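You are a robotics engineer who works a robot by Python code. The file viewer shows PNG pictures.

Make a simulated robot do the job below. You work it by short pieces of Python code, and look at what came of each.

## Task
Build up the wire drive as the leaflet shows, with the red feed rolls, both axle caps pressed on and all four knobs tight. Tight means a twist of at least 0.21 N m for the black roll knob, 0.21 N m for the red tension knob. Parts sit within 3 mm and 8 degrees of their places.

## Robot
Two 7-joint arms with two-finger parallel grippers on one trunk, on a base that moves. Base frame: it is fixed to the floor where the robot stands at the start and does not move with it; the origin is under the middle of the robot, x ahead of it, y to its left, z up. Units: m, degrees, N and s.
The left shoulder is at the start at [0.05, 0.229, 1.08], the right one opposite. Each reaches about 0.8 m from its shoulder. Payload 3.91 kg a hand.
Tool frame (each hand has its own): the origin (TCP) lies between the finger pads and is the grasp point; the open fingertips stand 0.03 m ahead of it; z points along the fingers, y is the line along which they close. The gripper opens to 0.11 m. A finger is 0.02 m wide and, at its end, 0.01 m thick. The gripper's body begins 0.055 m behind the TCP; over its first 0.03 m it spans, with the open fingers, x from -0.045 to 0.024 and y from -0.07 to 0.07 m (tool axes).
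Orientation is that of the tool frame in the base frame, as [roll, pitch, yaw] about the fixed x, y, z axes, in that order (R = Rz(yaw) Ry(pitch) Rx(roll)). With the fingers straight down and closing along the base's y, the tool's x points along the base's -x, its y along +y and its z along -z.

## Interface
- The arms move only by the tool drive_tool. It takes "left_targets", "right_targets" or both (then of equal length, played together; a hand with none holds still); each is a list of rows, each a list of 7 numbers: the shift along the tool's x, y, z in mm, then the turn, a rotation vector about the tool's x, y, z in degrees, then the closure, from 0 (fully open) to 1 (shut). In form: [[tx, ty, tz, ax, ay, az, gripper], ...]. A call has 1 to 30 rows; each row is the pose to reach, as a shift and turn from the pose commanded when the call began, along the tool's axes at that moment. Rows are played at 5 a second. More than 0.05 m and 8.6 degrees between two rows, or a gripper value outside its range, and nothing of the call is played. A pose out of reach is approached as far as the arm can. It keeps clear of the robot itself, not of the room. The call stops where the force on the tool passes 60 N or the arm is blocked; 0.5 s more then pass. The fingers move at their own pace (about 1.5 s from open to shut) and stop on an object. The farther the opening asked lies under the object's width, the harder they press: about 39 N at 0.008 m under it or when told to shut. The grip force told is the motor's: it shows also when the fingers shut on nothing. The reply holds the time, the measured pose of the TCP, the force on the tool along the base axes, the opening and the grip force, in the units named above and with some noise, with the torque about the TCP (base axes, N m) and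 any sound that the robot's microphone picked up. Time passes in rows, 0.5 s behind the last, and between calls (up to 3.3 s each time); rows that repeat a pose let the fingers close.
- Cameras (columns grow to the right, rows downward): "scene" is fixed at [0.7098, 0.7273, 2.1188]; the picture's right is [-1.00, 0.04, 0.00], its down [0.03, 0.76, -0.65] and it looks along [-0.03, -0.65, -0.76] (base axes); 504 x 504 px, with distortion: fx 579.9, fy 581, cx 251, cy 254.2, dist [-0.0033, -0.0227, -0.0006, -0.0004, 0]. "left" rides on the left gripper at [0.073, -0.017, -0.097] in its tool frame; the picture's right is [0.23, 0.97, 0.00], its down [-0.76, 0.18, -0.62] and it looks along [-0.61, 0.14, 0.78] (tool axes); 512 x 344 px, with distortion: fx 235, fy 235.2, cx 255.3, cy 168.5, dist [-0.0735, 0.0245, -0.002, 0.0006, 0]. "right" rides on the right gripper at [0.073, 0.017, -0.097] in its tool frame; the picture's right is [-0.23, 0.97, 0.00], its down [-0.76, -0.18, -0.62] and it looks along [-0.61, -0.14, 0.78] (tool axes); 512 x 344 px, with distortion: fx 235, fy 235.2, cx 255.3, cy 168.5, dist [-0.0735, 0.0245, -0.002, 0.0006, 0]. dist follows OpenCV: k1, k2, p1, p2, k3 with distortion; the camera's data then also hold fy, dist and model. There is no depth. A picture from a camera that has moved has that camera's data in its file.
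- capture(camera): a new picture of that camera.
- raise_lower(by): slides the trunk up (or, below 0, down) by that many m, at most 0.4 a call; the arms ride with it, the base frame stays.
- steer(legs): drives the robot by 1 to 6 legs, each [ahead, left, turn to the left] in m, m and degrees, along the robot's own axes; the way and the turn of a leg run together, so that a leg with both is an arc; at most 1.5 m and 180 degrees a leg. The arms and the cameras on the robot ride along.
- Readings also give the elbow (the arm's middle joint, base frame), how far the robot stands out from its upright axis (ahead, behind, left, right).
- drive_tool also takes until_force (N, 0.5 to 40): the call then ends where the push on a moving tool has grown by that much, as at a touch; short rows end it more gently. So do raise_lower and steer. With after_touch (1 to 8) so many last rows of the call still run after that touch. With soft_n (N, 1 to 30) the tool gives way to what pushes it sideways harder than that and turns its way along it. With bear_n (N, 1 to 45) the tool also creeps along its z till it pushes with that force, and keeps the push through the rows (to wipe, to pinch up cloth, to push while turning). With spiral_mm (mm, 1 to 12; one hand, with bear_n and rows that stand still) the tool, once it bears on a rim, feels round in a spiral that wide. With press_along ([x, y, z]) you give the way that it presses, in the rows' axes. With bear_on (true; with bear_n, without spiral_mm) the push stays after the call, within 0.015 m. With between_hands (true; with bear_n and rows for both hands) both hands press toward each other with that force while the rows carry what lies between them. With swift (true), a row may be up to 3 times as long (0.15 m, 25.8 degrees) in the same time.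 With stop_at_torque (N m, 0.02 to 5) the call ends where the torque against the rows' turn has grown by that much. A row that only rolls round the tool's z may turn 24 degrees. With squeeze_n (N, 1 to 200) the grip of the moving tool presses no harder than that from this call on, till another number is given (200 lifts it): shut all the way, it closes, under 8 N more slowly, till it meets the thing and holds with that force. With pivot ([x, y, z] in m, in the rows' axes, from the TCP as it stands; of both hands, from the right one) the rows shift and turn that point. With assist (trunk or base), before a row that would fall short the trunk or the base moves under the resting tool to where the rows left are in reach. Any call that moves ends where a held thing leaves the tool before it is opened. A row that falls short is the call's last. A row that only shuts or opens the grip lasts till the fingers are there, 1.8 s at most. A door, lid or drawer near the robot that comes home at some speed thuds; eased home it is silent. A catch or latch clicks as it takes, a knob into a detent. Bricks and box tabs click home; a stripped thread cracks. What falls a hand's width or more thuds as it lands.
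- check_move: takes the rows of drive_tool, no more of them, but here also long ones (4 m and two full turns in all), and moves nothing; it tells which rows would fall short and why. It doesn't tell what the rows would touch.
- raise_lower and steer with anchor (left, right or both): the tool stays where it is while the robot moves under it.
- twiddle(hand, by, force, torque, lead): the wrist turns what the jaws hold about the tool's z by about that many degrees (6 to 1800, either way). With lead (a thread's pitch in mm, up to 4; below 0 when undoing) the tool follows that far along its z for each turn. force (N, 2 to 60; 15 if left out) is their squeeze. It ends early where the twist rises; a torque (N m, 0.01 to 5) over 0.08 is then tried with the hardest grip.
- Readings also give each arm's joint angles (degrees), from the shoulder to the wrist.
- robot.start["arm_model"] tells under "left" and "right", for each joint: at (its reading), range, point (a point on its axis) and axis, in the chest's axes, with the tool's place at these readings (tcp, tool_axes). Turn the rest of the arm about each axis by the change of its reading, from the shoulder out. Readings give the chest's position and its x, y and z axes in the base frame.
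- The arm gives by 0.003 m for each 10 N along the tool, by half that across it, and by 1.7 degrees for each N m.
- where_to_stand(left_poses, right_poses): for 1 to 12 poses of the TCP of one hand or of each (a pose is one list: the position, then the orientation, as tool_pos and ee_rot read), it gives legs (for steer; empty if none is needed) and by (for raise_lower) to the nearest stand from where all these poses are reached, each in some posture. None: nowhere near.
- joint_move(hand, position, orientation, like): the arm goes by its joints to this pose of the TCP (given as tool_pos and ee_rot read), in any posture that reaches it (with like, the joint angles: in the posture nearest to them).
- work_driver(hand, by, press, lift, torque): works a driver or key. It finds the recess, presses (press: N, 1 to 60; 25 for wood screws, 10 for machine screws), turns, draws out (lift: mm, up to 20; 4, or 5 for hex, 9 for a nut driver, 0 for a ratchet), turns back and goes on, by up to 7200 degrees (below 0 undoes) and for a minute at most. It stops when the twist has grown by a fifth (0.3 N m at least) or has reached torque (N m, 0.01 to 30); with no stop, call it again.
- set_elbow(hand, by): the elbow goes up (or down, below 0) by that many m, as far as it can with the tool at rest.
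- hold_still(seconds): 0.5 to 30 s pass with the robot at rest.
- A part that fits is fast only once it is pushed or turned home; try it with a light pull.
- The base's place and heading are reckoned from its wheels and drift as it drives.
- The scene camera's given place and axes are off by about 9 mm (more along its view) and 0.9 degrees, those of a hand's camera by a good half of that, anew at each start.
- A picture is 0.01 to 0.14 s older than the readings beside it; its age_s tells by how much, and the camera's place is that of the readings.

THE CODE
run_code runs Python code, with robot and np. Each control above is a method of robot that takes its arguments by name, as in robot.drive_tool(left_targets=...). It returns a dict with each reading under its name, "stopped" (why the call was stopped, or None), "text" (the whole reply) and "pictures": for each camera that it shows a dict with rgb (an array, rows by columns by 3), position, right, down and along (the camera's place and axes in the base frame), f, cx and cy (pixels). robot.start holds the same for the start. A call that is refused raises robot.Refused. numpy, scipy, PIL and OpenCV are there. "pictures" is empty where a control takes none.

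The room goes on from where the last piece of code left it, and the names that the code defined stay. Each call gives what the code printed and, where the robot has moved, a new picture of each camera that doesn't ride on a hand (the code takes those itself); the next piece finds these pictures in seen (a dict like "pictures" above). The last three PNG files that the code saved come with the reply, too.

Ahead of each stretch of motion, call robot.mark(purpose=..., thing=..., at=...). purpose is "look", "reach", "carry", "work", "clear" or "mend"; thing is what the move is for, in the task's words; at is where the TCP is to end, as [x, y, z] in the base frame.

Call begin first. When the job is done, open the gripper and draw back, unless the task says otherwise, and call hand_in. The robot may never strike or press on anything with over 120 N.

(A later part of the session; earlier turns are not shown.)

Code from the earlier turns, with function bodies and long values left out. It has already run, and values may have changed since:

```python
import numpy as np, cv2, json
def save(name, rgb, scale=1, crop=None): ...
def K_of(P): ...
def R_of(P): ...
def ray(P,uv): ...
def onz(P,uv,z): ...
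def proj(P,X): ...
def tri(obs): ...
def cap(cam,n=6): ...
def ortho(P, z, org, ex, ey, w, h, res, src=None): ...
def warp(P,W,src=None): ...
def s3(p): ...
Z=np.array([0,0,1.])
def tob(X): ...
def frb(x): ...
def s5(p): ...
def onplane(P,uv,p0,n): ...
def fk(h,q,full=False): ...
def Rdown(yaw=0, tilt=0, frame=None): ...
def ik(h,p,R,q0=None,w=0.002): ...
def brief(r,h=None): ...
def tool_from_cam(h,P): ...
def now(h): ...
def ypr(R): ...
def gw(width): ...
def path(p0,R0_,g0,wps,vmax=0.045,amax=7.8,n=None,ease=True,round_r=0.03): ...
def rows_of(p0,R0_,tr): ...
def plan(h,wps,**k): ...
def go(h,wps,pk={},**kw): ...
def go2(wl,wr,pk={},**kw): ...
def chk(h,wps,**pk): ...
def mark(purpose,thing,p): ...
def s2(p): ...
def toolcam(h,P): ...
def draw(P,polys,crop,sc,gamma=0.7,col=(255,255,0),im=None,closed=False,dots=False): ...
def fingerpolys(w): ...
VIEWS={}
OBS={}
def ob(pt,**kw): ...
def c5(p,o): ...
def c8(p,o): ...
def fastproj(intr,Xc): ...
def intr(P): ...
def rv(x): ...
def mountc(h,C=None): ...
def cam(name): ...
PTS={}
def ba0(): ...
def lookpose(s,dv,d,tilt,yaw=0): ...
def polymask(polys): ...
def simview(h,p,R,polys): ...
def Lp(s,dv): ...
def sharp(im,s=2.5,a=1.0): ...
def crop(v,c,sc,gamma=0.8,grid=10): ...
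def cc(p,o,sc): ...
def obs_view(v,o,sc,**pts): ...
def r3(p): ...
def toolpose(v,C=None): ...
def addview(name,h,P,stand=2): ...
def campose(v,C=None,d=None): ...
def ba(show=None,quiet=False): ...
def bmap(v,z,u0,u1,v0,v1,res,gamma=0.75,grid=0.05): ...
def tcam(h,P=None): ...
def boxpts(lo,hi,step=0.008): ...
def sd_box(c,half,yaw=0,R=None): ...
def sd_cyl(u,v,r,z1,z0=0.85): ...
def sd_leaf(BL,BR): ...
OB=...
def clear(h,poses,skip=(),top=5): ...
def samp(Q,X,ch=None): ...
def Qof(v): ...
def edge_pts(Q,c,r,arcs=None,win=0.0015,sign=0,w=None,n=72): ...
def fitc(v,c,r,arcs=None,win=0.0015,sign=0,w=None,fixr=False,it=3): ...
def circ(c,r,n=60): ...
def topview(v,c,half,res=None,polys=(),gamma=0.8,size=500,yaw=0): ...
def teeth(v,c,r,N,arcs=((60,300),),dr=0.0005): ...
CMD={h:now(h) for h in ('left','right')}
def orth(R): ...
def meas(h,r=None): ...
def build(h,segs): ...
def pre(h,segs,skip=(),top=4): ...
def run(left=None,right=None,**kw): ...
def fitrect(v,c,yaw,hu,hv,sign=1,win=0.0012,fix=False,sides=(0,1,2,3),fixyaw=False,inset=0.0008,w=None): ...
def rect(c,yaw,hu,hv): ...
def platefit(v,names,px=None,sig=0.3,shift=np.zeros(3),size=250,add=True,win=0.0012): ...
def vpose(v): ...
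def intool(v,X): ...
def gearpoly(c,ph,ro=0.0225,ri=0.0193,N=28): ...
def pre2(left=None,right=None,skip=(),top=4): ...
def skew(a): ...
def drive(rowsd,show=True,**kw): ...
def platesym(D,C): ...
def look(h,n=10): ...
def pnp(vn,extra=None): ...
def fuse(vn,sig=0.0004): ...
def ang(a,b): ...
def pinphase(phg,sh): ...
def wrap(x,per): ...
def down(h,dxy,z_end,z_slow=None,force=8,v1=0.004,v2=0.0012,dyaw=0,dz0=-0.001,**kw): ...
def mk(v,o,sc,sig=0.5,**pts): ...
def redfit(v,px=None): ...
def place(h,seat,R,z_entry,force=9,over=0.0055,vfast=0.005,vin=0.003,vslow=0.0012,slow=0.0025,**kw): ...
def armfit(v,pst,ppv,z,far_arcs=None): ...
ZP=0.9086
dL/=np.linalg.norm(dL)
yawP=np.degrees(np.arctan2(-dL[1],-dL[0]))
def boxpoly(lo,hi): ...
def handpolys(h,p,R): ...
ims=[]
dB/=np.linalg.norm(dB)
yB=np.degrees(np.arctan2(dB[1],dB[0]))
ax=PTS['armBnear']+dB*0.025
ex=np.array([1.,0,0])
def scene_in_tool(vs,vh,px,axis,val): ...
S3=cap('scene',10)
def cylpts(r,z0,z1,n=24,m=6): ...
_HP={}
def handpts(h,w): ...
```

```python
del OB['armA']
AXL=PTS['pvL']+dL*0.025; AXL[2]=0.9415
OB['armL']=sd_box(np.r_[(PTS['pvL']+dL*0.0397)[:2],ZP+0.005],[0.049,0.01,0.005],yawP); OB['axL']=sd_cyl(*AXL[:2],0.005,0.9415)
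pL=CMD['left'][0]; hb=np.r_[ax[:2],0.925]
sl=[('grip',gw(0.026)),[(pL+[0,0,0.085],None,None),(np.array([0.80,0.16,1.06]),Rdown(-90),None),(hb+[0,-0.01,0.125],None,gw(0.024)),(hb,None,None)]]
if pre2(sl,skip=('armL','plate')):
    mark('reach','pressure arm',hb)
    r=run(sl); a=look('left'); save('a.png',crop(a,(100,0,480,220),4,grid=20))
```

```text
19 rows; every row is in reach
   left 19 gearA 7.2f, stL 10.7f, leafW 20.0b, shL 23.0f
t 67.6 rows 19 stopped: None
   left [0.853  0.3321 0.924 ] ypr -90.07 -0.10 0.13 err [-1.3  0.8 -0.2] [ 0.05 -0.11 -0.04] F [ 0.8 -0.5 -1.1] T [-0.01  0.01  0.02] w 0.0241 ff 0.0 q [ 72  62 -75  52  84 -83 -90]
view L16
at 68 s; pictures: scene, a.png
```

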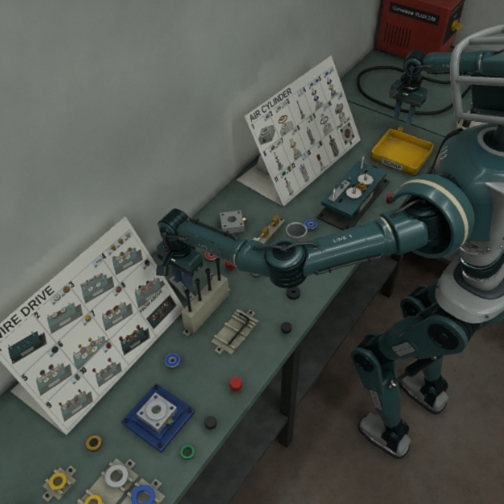

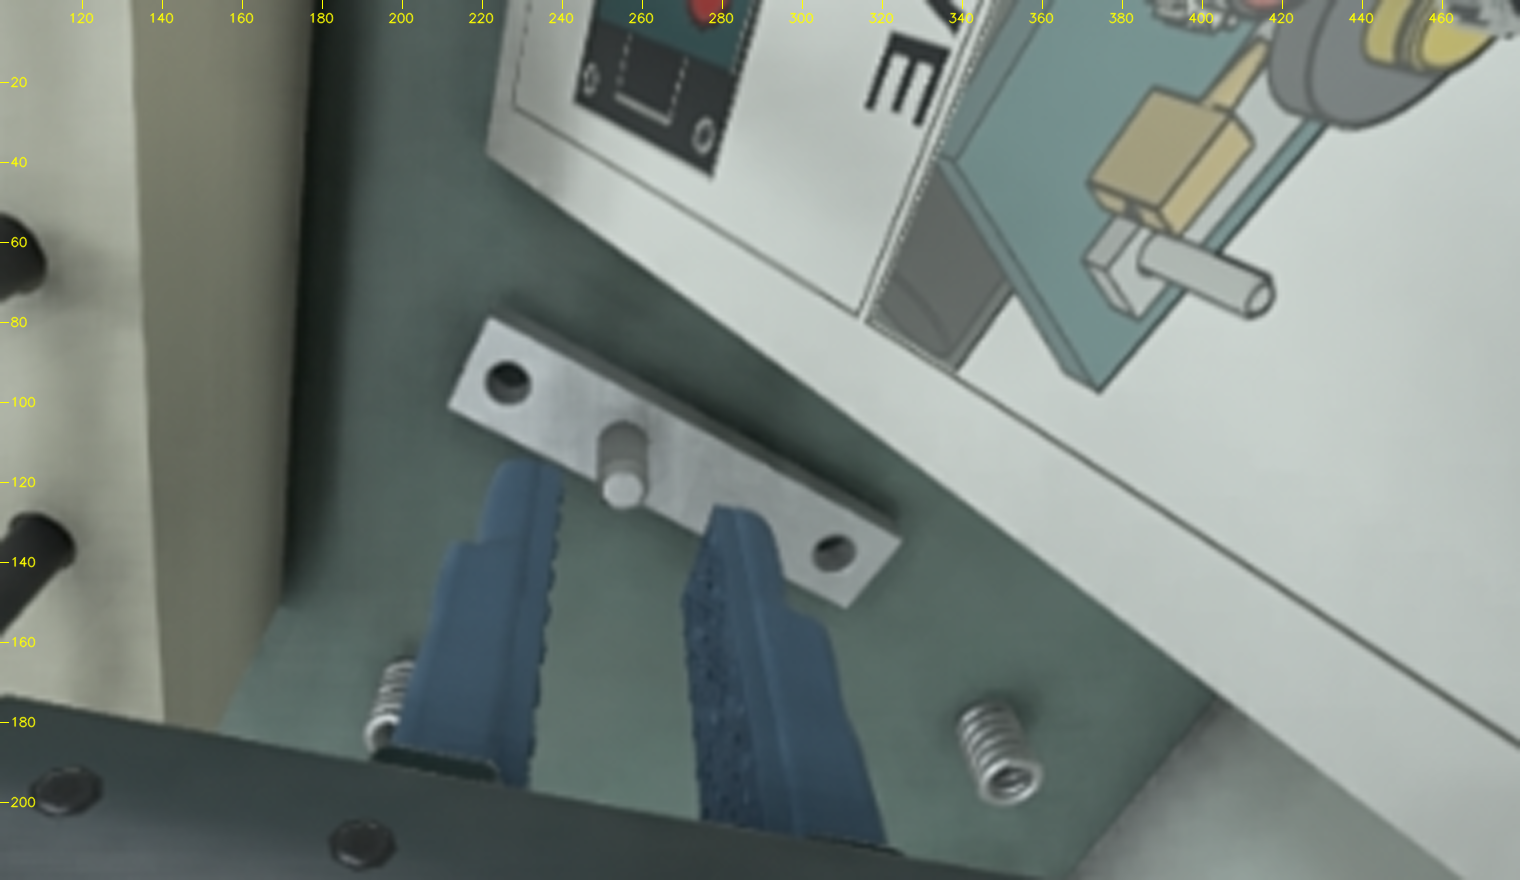

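```python
v='L16'; o=(100,0)
c1,c2,r1,r2=armfit(v,cc((834,552),o,4),cc((508,383),o,4),0.8565)
dB=(c1-c2)/np.linalg.norm(c1-c2); yB=ang(c2,c1)
cb,rb,e=fitc(v,c2+dB*0.025,0.005,arcs=[(-75,75)],sign=1,win=0.001); print('axle base',cb.round(4),rb,e,(cb-c2)@dB)
for zt in (0.874,0.878,0.882):
    ct,rt,e=fitc(v,onz(cam(v),cc((623,490),o,4),zt),0.0038,sign=-1,win=0.001); print(zt,ct.round(4),round(rt,5),((ct-c2)@dB).round(4),np.cross(dB,ct-c2)[2].round(4))
ob('armBfar',L16=proj(cam(v),c1)); ob('armBnear',L16=proj(cam(v),c2)); mk(v,o,4,sprA=(1008,781),leafBR=(485,152))
save('a.png',topview(v,(c1+c2)/2,0.06,polys=[circ(c1,r1),circ(c2,r2),circ(cb,rb),circ(ct,rt)],size=800))
```

```text
stud hole [0.9022 0.3186 0.8565] 4.63 0.07 pivot hole [0.8276 0.3389 0.8565] 4.38 0.07 dist 0.07728 angle 164.79
axle base [0.8521 0.3318 0.8565] 0.005216311406544878 0.05713796191632739 0.02548640864845435
0.874 [0.8524 0.3309 0.874 ] 0.00362 0.026 -0.0013
0.878 [0.8519 0.3329 0.878 ] 0.00353 0.025 0.0005
0.882 [0.8514 0.3348 0.882 ] 0.00344 0.024 0.0023
at 68 s; pictures: a.png
```

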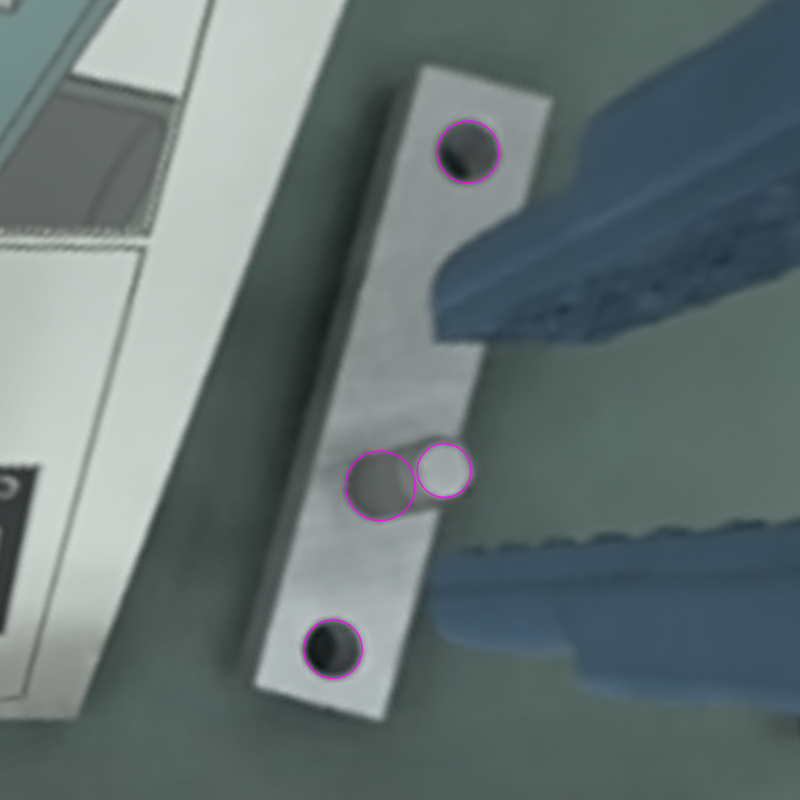

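```python
fuse('L16',0.0008)
p,R=vpose('L16'); yB=ang(c1,c2)-180 if ang(c1,c2)>0 else ang(c1,c2)+180; yB=np.degrees(np.arctan2(dB[1],dB[0])); print(yB)
gp=c2+dB*0.0252; gp[2]=0.8885
y1=-90+(yawP-yB); AXR=PTS['pvR']-dL*0.0252; AXL=PTS['pvL']+dL*0.0252; AXL[2]=AXR[2]=ZP+0.0305
hv=np.r_[AXR[:2],1.008]; OB['axL']=sd_cyl(*AXL[:2],0.005,AXL[2])
sl=[dict(wps=[(gp+[0,0,0.02],Rdown(-90),gw(0.022)),(gp,None,gw(0.02))],vmax=0.015),('grip',1.0),[(gp+[0,0,0.17],None,None),(np.array([0.80,0.16,1.065]),Rdown(-110),None),(hv+[0,0,0.045],Rdown(y1),None),(hv,None,None)]]
if pre2(sl,skip=('armB',)):
    mark('carry','pressure arm',hv)
    r=run(sl,squeeze_n=38); a=look('left'); save('a.png',crop(a,(100,0,480,220),4,grid=20))
```

```text
-15.213111497877437
27 rows; every row is in reach
   left 27 leafW 19.8b, bolt1 22.5b, bolt2 24.4b, block 29.4b
t 73.8 rows 27 stopped: None
   left [ 0.6746 -0.2714  1.0066] ypr -165.22 0.03 0.04 err [ 1.  -0.8 -0.7] [-0.1   0.09  0.11] F [-0.2 -0.  -0.8] T [ 0.03 -0.03  0.01] w 0.0086 ff 38.6 q [ 84   4 -82  85  84 -96 -75]
view L17
at 74 s; pictures: scene, a.png
```

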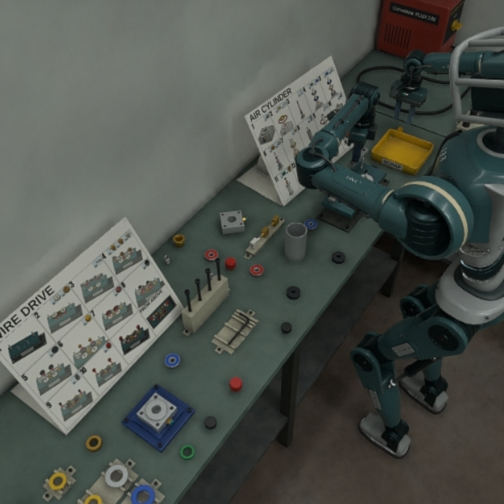

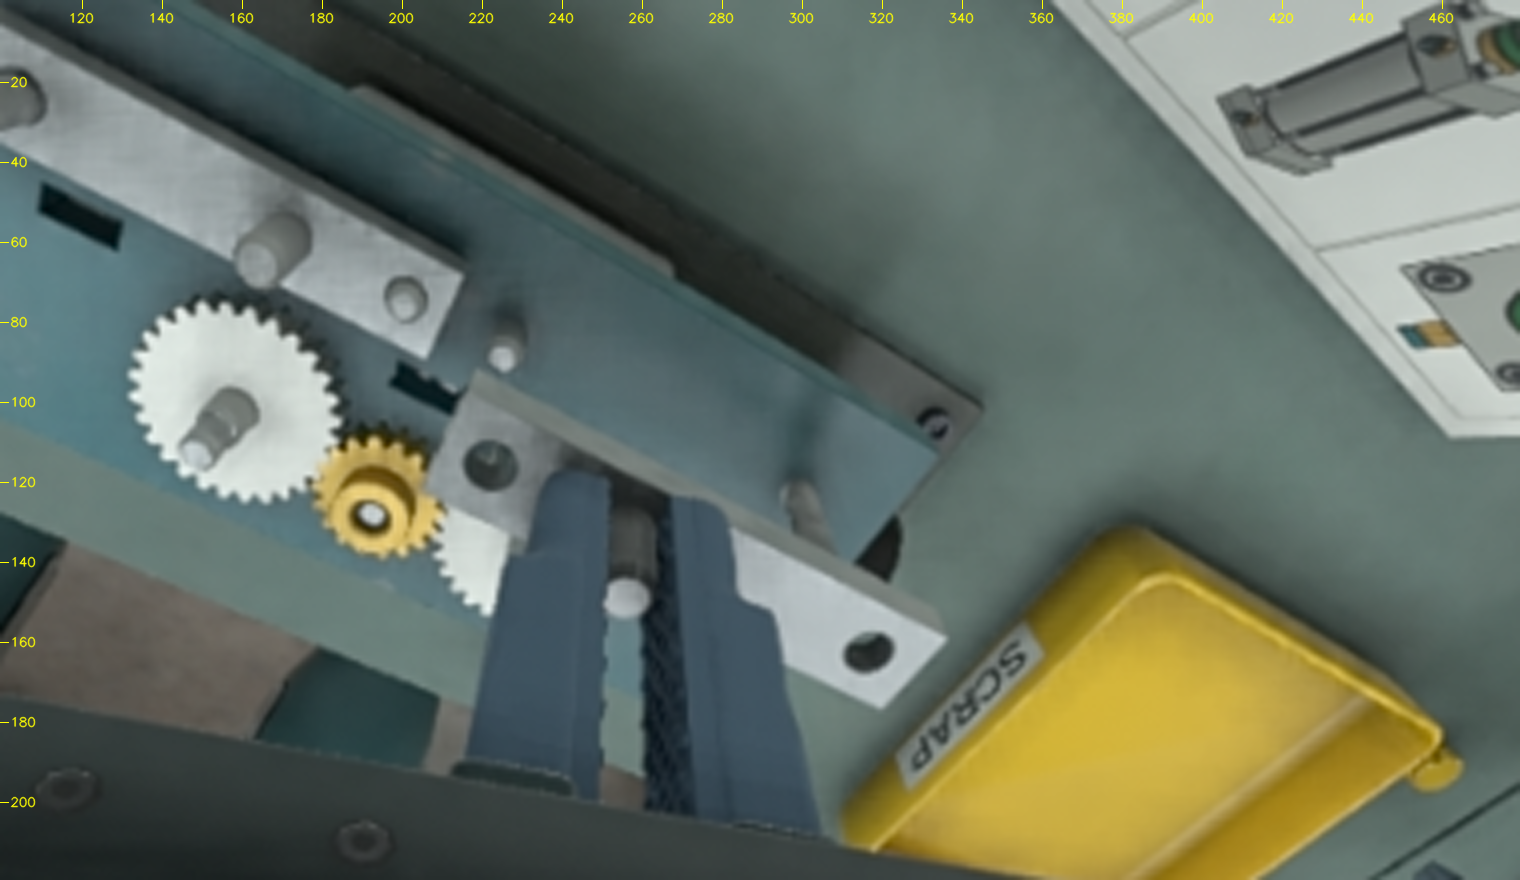

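```python
v='L17'; o=(100,0)
mk(v,o,4,pin=(372,514),pvL=(405,305),pvR=(504,358),shL=(196,455),airBR=(1450,437),pcBR=(940,455),plateBR=(933,424),axL=(256,267))
im=platefit(v,['slotL'],dict(slotL=cc((81,216),o,4)),win=0.001)
PTS['axL']=AXL.copy(); pnp(v)
p,R=vpose(v)
for dz in (0.031,0.032,0.033):
    c1,c2,r1,r2=armfit(v,cc((869,653),o,4),cc((490,465),o,4),p[2]-dz)
c1,c2,r1,r2=armfit(v,cc((869,653),o,4),cc((490,465),o,4),p[2]-0.032)
h1,h2=intool(v,c1),intool(v,c2); print(h1*1000,h2*1000,'to stud',(c1-PTS['stR'])*1000,'to pivot',(c2-PTS['pvR'])*1000)
ct,rt,e=fitc(v,onz(cam(v),cc((627,598),o,4),p[2]-0.0115),0.0036,sign=-1,win=0.001); print('axle top',intool(v,ct)*1000,'base',(h2+(h1-h2)*25.2/77.26)*1000)
save('a.png',topview(v,(c1+c2)/2,0.06,polys=[circ(c1,r1),circ(c2,r2),circ(ct,rt),rect((c1+c2)/2+(c1-c2)*0.0012/0.077,ang(c1,c2),0.0487,0.01)],size=800))
ba(show=['pvR','stR','pvL','stL','axL','shR','slotL','slotC'],quiet=True); print((VIEWS[v]['d'][:3]*1000).round(1),np.degrees(VIEWS[v]['d'][3:]).round(2))
```

```text
L17 slotL [ 0.652  -0.1539  0.9086] d [-2.2  2. ] yaw -0.9 3.29 8.38 e 0.04
pnp L17 [ 2.2 -1.6 -0. ] [-0.15 -0.06  0.1 ] res 1.4 pose [ 0.6761 -0.2725  1.0075] cmd [ 0.6736 -0.2706  1.0078]
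stud hole [ 0.676  -0.3236  0.9765] 4.66 0.04 pivot hole [ 0.6767 -0.2477  0.9765] 4.41 0.05 dist 0.07583 angle 89.42
stud hole [ 0.6755 -0.3242  0.9755] 4.69 0.04 pivot hole [ 0.6762 -0.2478  0.9755] 4.45 0.05 dist 0.07638 angle 89.42
stud hole [ 0.675  -0.3249  0.9745] 4.73 0.04 pivot hole [ 0.6757 -0.2479  0.9745] 4.48 0.05 dist 0.07693 angle 89.42
stud hole [ 0.6755 -0.3242  0.9755] 4.69 0.04 pivot hole [ 0.6762 -0.2478  0.9755] 4.45 0.05 dist 0.07638 angle 89.42
[-13.77914291  49.78727907  32.17835041] [  6.40742698 -23.87807909  31.91489603] to stud [ 2.8673536  -1.82950525 20.94835961] to pivot [ 2.72360654 -2.63825524 52.97798595]
axle top [ 0.1193237   0.13569747 11.50043639] base [-0.17685417  0.14945166 32.0008273 ]
rms 0.49 max 3.6
scene [ 32.8 -10.2 -13.3] [ 0.24 -0.32  0.78] +- [4.5 2.5 4.3] [0.16 0.15 0.09]
left [  2.5  -1.2 -10.3] [ 0.57  0.26 -0.71] +- [0.5 0.5 0.5] [0.16 0.13 0.08]
right [ 0.9 -3.8  4.6] [ 0.14 -0.47 -0.41] +- [0.4 0.4 0.4] [0.15 0.15 0.11]
slotL [ 0.654  -0.1556  0.9088] [0.4 0.4 0.7] 
shR [ 0.6329 -0.2693  0.942 ] [0.4 0.5 0.7] 
pvL [ 0.6734 -0.2229  0.9227] [0.4 0.4 0.7] 
pvR [ 0.6732 -0.2449  0.9228] [0.4 0.5 0.7] 
stL [ 0.6743 -0.1458  0.9549] [0.5 0.4 0.8] {'L7': [0.4, 1.0]}
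stR [ 0.6723 -0.3219  0.9549] [0.5 0.6 0.8] 
slotC [ 0.6531 -0.2336  0.9087] [0.4 0.4 0.7] 
axL [ 0.6822 -0.2022  0.9608] [0.6 0.6 0.3] 
[ 1.5 -1.3 -0.2] [-0.11 -0.07  0.02]
at 74 s; pictures: a.png
```

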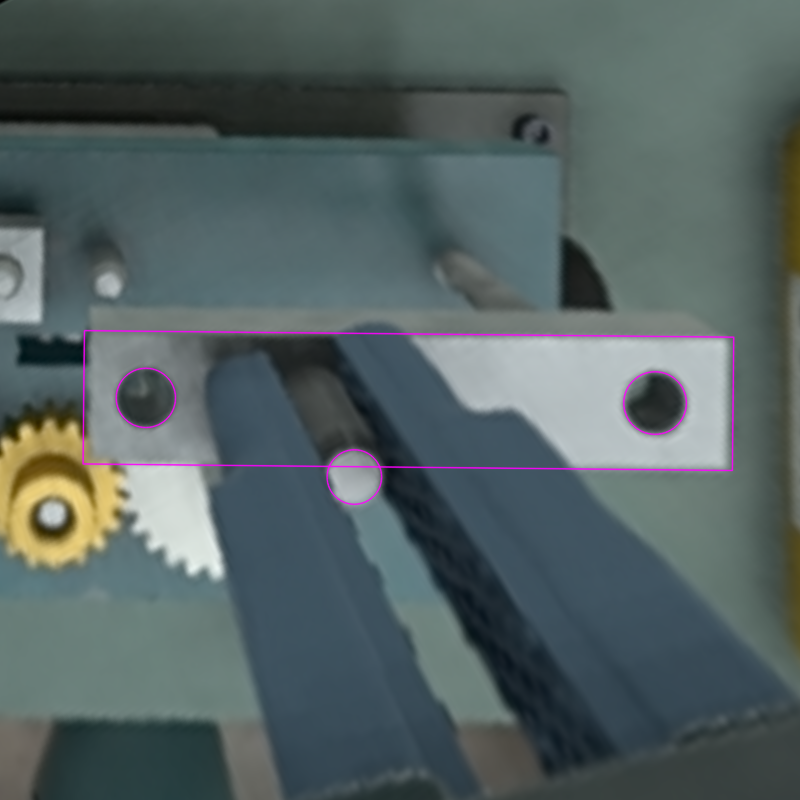

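```python
del OBS['axL']; ZP=0.9088
p,R=vpose(v); c1,c2,r1,r2=armfit(v,cc((869,653),o,4),cc((490,465),o,4),p[2]-0.0335)
h1,h2=intool(v,c1),intool(v,c2); print(h1*1000,h2*1000,'to stud',(c1-PTS['stR'])*1000,'to pivot',(c2-PTS['pvR'])*1000)
fuse(v,0.0003)
dy=ang(PTS['stR'],PTS['pvR'])-ang(c1,c2); Rg=Rdown(ypr(R)[0]+dy); print(dy)
seat=np.r_[((PTS['stR']+PTS['pvR'])/2)[:2],ZP+0.010]-Rg@((h1+h2)/2); print(seat,CMD['left'][0])
mark('carry','pressure arm',seat)
r=place('left',seat,Rg,1.002,force=4,vfast=0.002,vin=0.003,over=0.0035)
a=look('left'); save('a.png',crop(a,(100,0,480,220),4,grid=20))
```

```text
stud hole [ 0.674  -0.3249  0.9739] 4.74 0.04 pivot hole [ 0.6748 -0.2476  0.9739] 4.5 0.05 dist 0.07726 angle 89.39
[-14.67149607  50.58624933  33.64627059] [  5.68260535 -23.94317962  33.43142316] to stud [ 1.68743488 -2.96114833 19.00131987] to pivot [ 1.58574558 -2.76039322 51.05622966]
-0.07718520518760386
[ 0.67374406 -0.26938401  0.95233885] [ 0.67502602 -0.27184071  1.00758352]
t 78.1 rows 25 stopped: stopped in row 19 (left hand): the force on the tool changed by as much as was asked; the commanded pose now lies on the row's line, as far along as the tool got
   left [ 0.671  -0.2689  0.9652] ypr -165.25 0.06 0.23 err [-2.4  1.2 -0. ] [-0.23  0.02  0.08] F [ 0.5 -2.4 -0.6] T [-0.1  -0.03 -0.02] w 0.0086 ff 39.3 q [ 80   5 -85  86  80 -93 -75]
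view L18
at 78 s; pictures: scene, a.png
```

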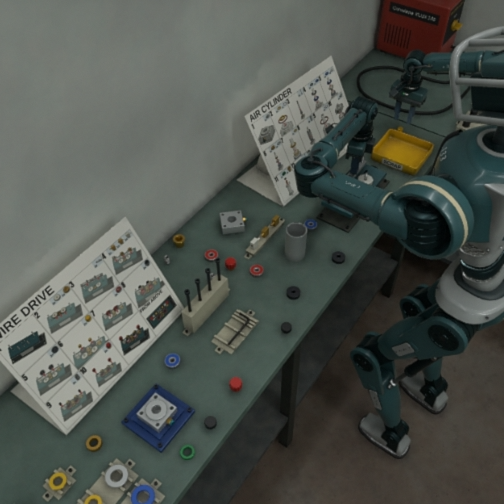

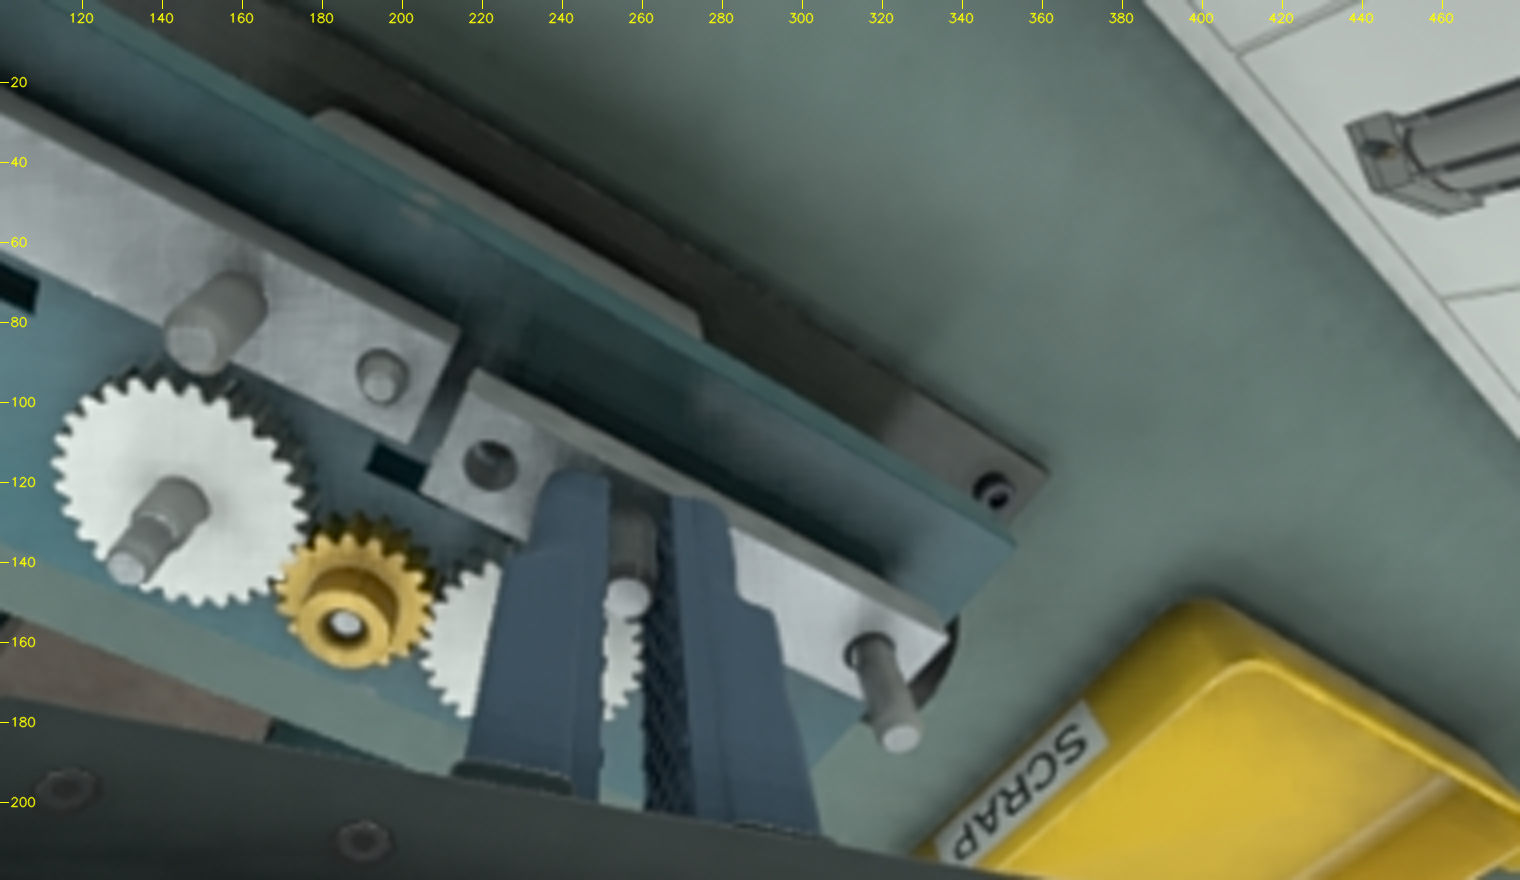

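```python
v='L18'; o=(100,0)
mk(v,o,4,pin=(347,622),pvL=(379,386),shL=(127,568),pcBR=(1018,545),plateBR=(997,494),stR=(900,737))
for n in ('pin','shL','stR'): platefit(v,[n],{n:OBS[n][v]},win=0.0006,sig=0.4)
pnp(v); p,R=vpose(v)
c1=p+R@h1; c2,r2,e=fitc(v,p+R@h2,0.0044,sign=1,win=0.001); print(intool(v,c2)*1000,'to stud',(c1-PTS['stR'])*1000,'to pivot',(c2-PTS['pvR'])*1000)
save('a.png',topview(v,(c1+c2)/2,0.06,polys=[circ(c1,r1),circ(c2,r2),circ(PTS['stR'],0.003),circ(np.r_[PTS['stR'][:2],c1[2]],0.004)],size=900))
```

```text
L18 pin [ 0.6247 -0.2329  0.9251] d [-2.5  0.5] r 2.50 e 0.09
  L18 shL [ 0.6308 -0.1968  0.9421] d [-2.9  0.7] r 2.92 e 0.07
  L18 stR [ 0.6698 -0.3219  0.9549] d [-2.5  0. ] r 2.97 e 0.05
pnp L18 [ 2.  -0.5 -0.8] [ 0.06  0.02 -0.08] res 1.5 pose [ 0.6733 -0.2687  0.964 ] cmd [ 0.6735 -0.2693  0.9648]
[  5.62818363 -23.97057453  33.43143219] to stud [ -0.42857882   0.51908798 -24.33545003] to pivot [-0.49681808  0.73159219  7.69923159]
at 78 s; pictures: a.png
```

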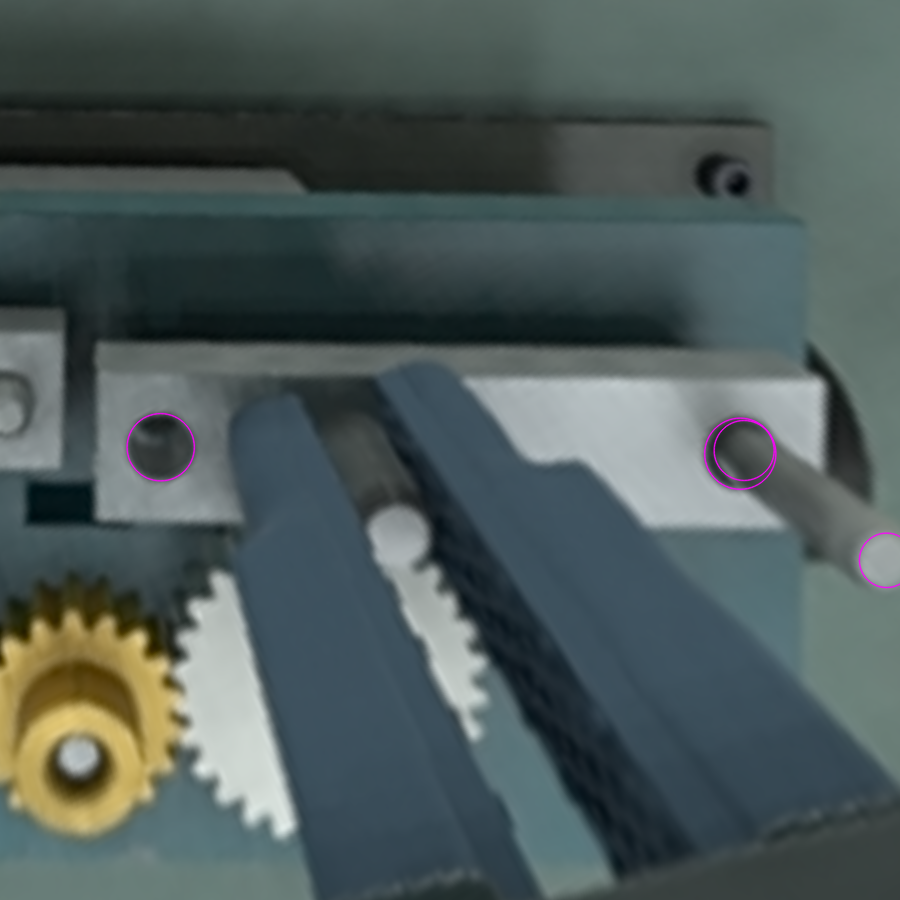

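```python
mark('carry','pressure arm',seat)
r=down('left',[0.00055,-0.001],0.9485,z_slow=0.955,force=6,v1=0.0025,dz0=0)
a=look('left'); save('a.png',crop(a,(100,0,480,220),4,grid=20))
```

```text
t 81.1 rows 11 stopped: stopped in row 11 (left hand): the force on the tool changed by as much as was asked; the commanded pose now lies on the row's line, as far along as the tool got
   left [ 0.6716 -0.2679  0.9516] ypr -165.32 0.16 0.01 err [-2.3  2.  -0. ] [-0.04  0.17  0.05] F [-2.4 -2.   0.1] T [ 0.03  0.05 -0.01] w 0.0086 ff 39.2 q [ 79   5 -86  85  79 -92 -76]
view L19
at 81 s; pictures: scene, a.png
```

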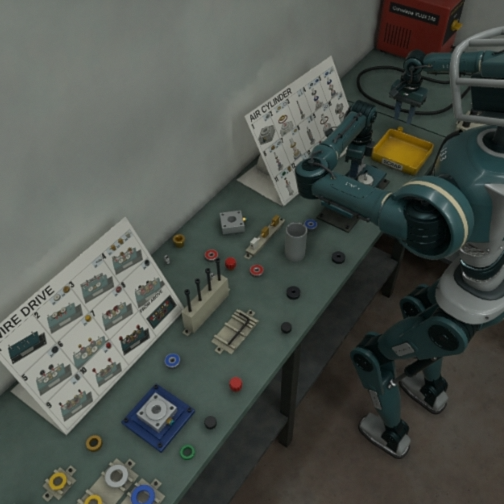

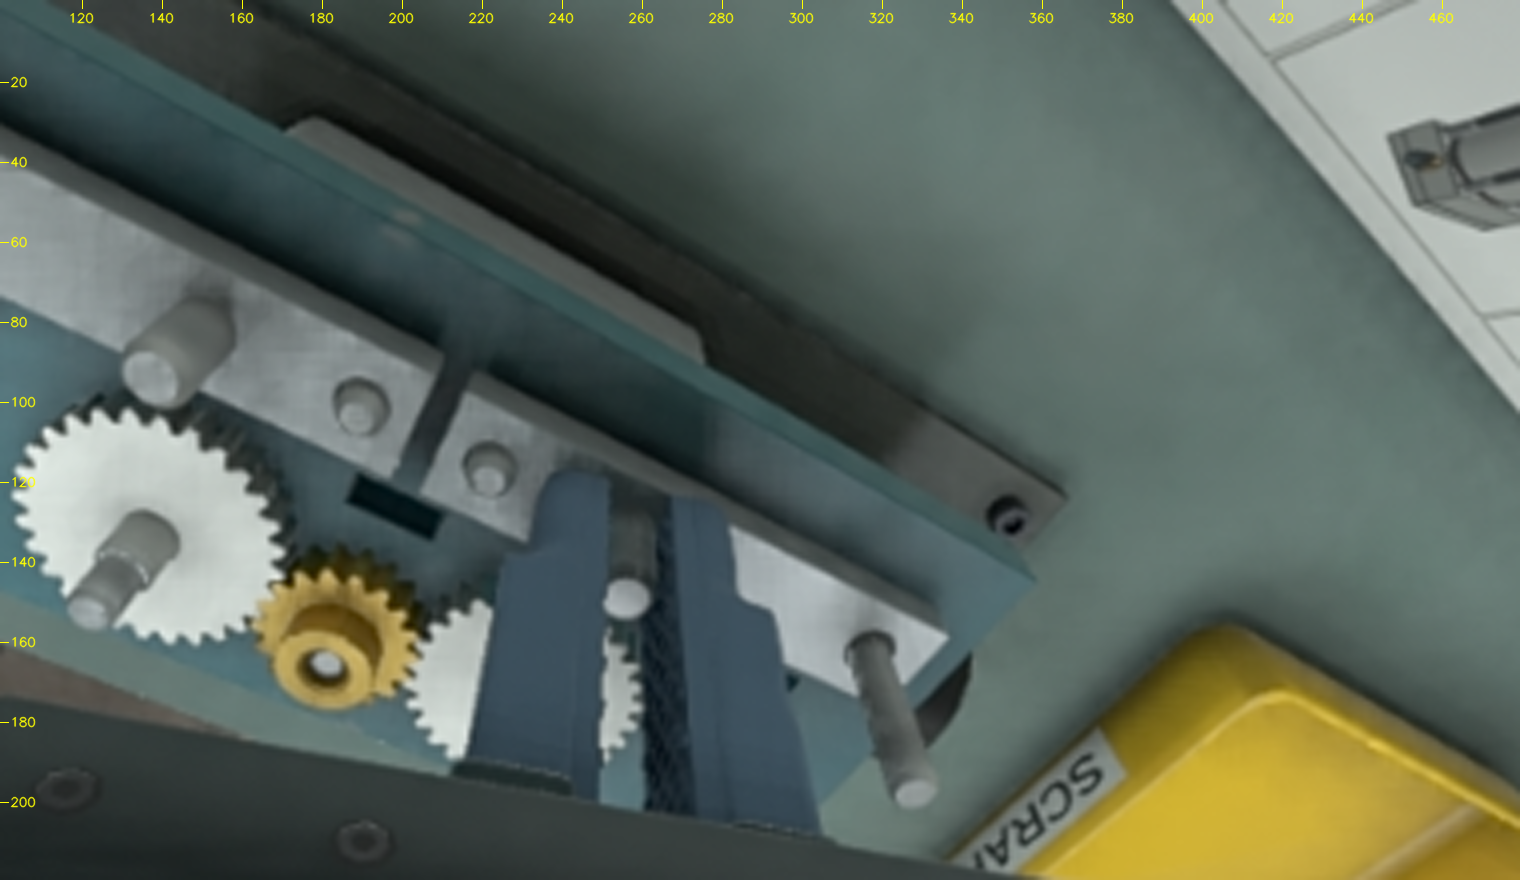

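```python
v='L19'; o=(100,0)
mk(v,o,4,pin=(327,663),pvL=(358,416),pvR=(487,480),shL=(89,612),pcBR=(1037,578),plateBR=(1011,519),stR=(913,792))
for n in ('pin','shL','stR'): platefit(v,[n],{n:OBS[n][v]},win=0.0006,sig=0.4)
platefit(v,['slotC'],{'slotC':cc((395,507),o,4)}); pnp(v); p,R=vpose(v)
print('axle L top',onz(cam(v),cc((152,376),o,4),ZP+0.0305),'axle R top',onz(cam(v),cc((627,598),o,4),ZP+0.0305))
dL=PTS['stL']-PTS['stR']; dL[2]=0; dL/=np.linalg.norm(dL); dU=np.cross(dL,Z); yawP=np.degrees(np.arctan2(-dL[1],-dL[0])); print(yawP)
AXR=PTS['pvR']-dL*0.0252; AXL=PTS['pvL']+dL*0.0252; AXL[2]=AXR[2]=ZP+0.0305; print(AXL,AXR)
del OB['armB']; OB['armR']=sd_box(np.r_[(PTS['pvR']-dL*0.0397)[:2],ZP+0.005],[0.049,0.01,0.005],yawP); OB['axR']=sd_cyl(*AXR[:2],0.005,AXR[2]); OB['axL']=sd_cyl(*AXL[:2],0.005,AXL[2])
for n,r_ in (('shL',.005),('shR',.005),('pin',.004),('pvL',.004),('pvR',.004),('stL',.004),('stR',.004)): OB[n]=sd_cyl(*PTS[n][:2],r_,PTS[n][2])
OB['pinion']=sd_cyl(*PTS['pin'][:2],0.016,ZP+0.01); OB['hub']=sd_cyl(*PTS['pin'][:2],0.0098,ZP+0.018)
for q,w in [((661,85),(1000,137)),((589,76),(938,158)),((513,70),(878,180))]:
    print(tri([(cam('L2'),s2(q)),(cam('R2'),s2(w))]))
pL=CMD['left'][0]; hg=np.array([0.788,0.088,0.938])
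sl=[('grip',gw(0.017)),[(pL+[0,0,0.075],None,None),(hg+[0,-0.02,0.09],Rdown(-91),gw(0.026)),(hg,None,None)]]
if pre2(sl,skip=('armR','axR','plate')):
    mark('reach','white wire guide',hg)
    r=run(sl); a=look('left'); save('a.png',crop(a,(100,0,480,220),4,grid=20))
```

```text
L19 pin [ 0.6249 -0.2324  0.9251] d [-2.3  0.9] r 2.49 e 0.05
  L19 shL [ 0.6311 -0.1964  0.9421] d [-2.6  1.1] r 2.97 e 0.05
  L19 stR [ 0.6702 -0.321   0.9549] d [-2.   0.9] r 3.11 e 0.06
  L19 slotC [ 0.6509 -0.2328  0.9087] d [-2.2  0.9] yaw -0.4 3.40 8.39 e 0.04
pnp L19 [ 2.  -1.  -0.3] [ 0.01 -0.03 -0.1 ] res 1.7 pose [ 0.6737 -0.2693  0.9513] cmd [ 0.6739 -0.2701  0.9516]
axle L top [ 0.67451895 -0.19806147  0.9393    ] axle R top [ 0.67364064 -0.26971161  0.9393    ]
-90.64761890552444
[ 0.67371605 -0.19772773  0.9393    ] [ 0.67292604 -0.27007955  0.9393    ]
(array([0.79012377, 0.10352236, 0.87468747]), [array([-0.6,  0.5]), array([ 0.5, -0.5])])
(array([0.78769404, 0.0480369 , 0.87692404]), [array([-0.4,  0.4]), array([ 0.3, -0.4])])
(array([ 0.7873465 , -0.00855367,  0.87870796]), [array([-0.4,  0.5]), array([ 0.3, -0.4])])
16 rows; every row is in reach
   left 16 pvR 2.1f, gearB 6.9f, guides 17.0f, armL 17.4f
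t 85.1 rows 16 stopped: None
   left [0.7863 0.0901 0.9405] ypr -91.07 -0.05 0.10 err [-1.8  2.6  2.3] [ 0.02 -0.1  -0.08] F [ 0.6  0.7 -0.3] T [ 0.03 -0.02  0.02] w 0.0257 ff 0.0 q [ 72  58 -78  95  80 -88 -44]
view L20
at 85 s; pictures: scene, a.png
```

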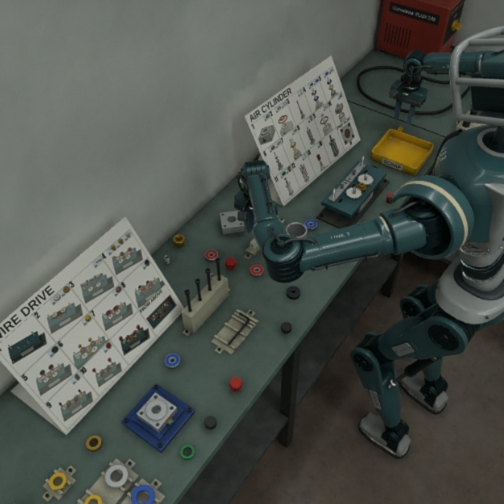

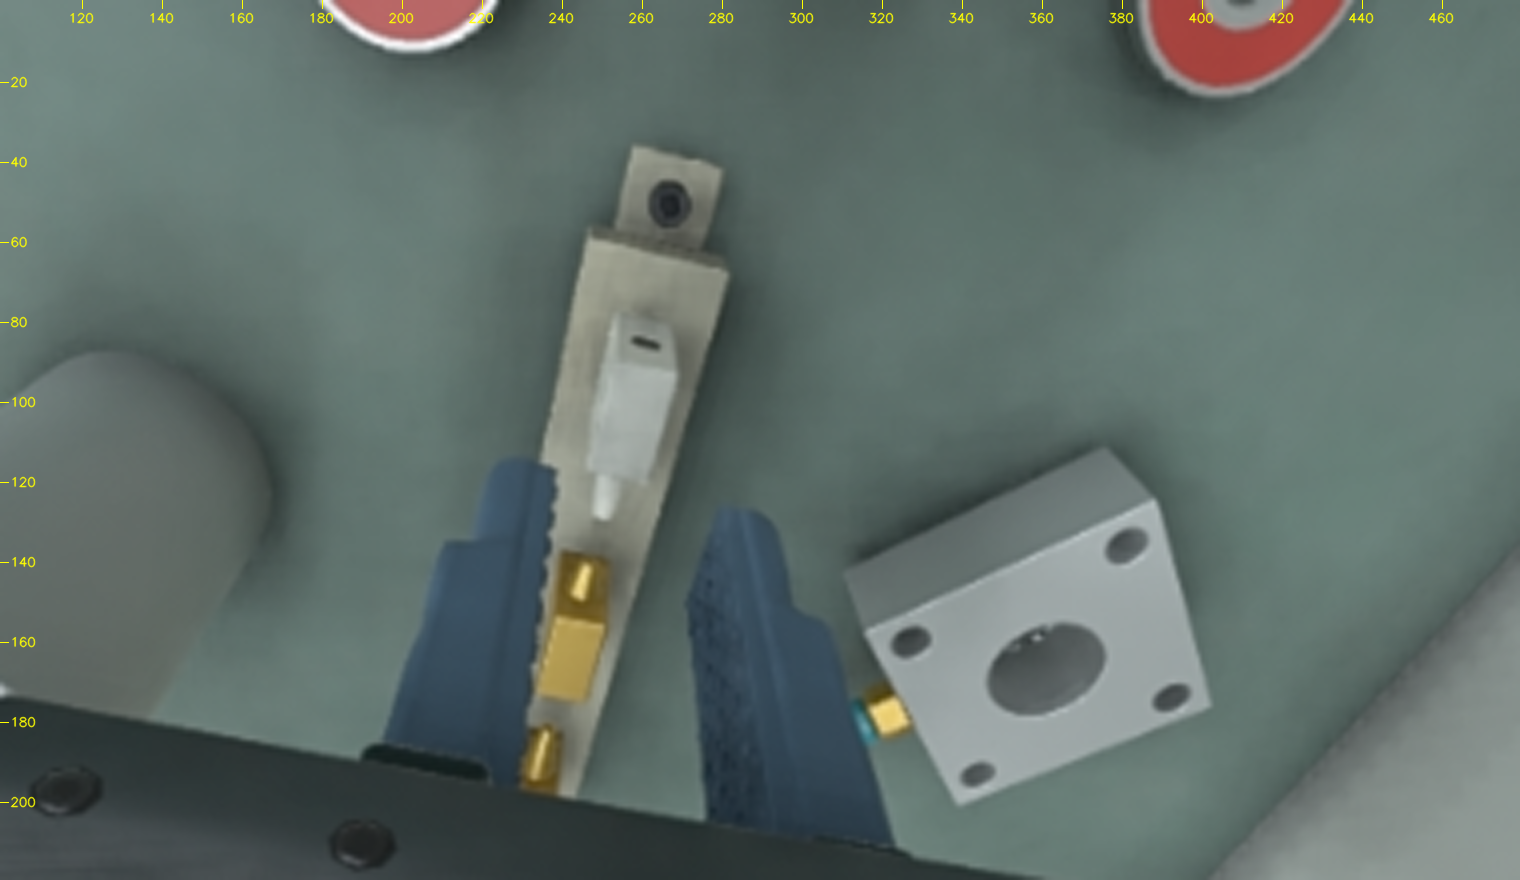

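```python
save('a.png',np.vstack([crop('L2',(225,10,360,62),11),crop('L1',(220,35,355,87),11)]))
save('b.png',np.hstack([crop('L20',(220,70,285,200),8),crop('R2',(405,45,512,175),8)]))
```

```text
at 85 s; pictures: a.png, b.png
```

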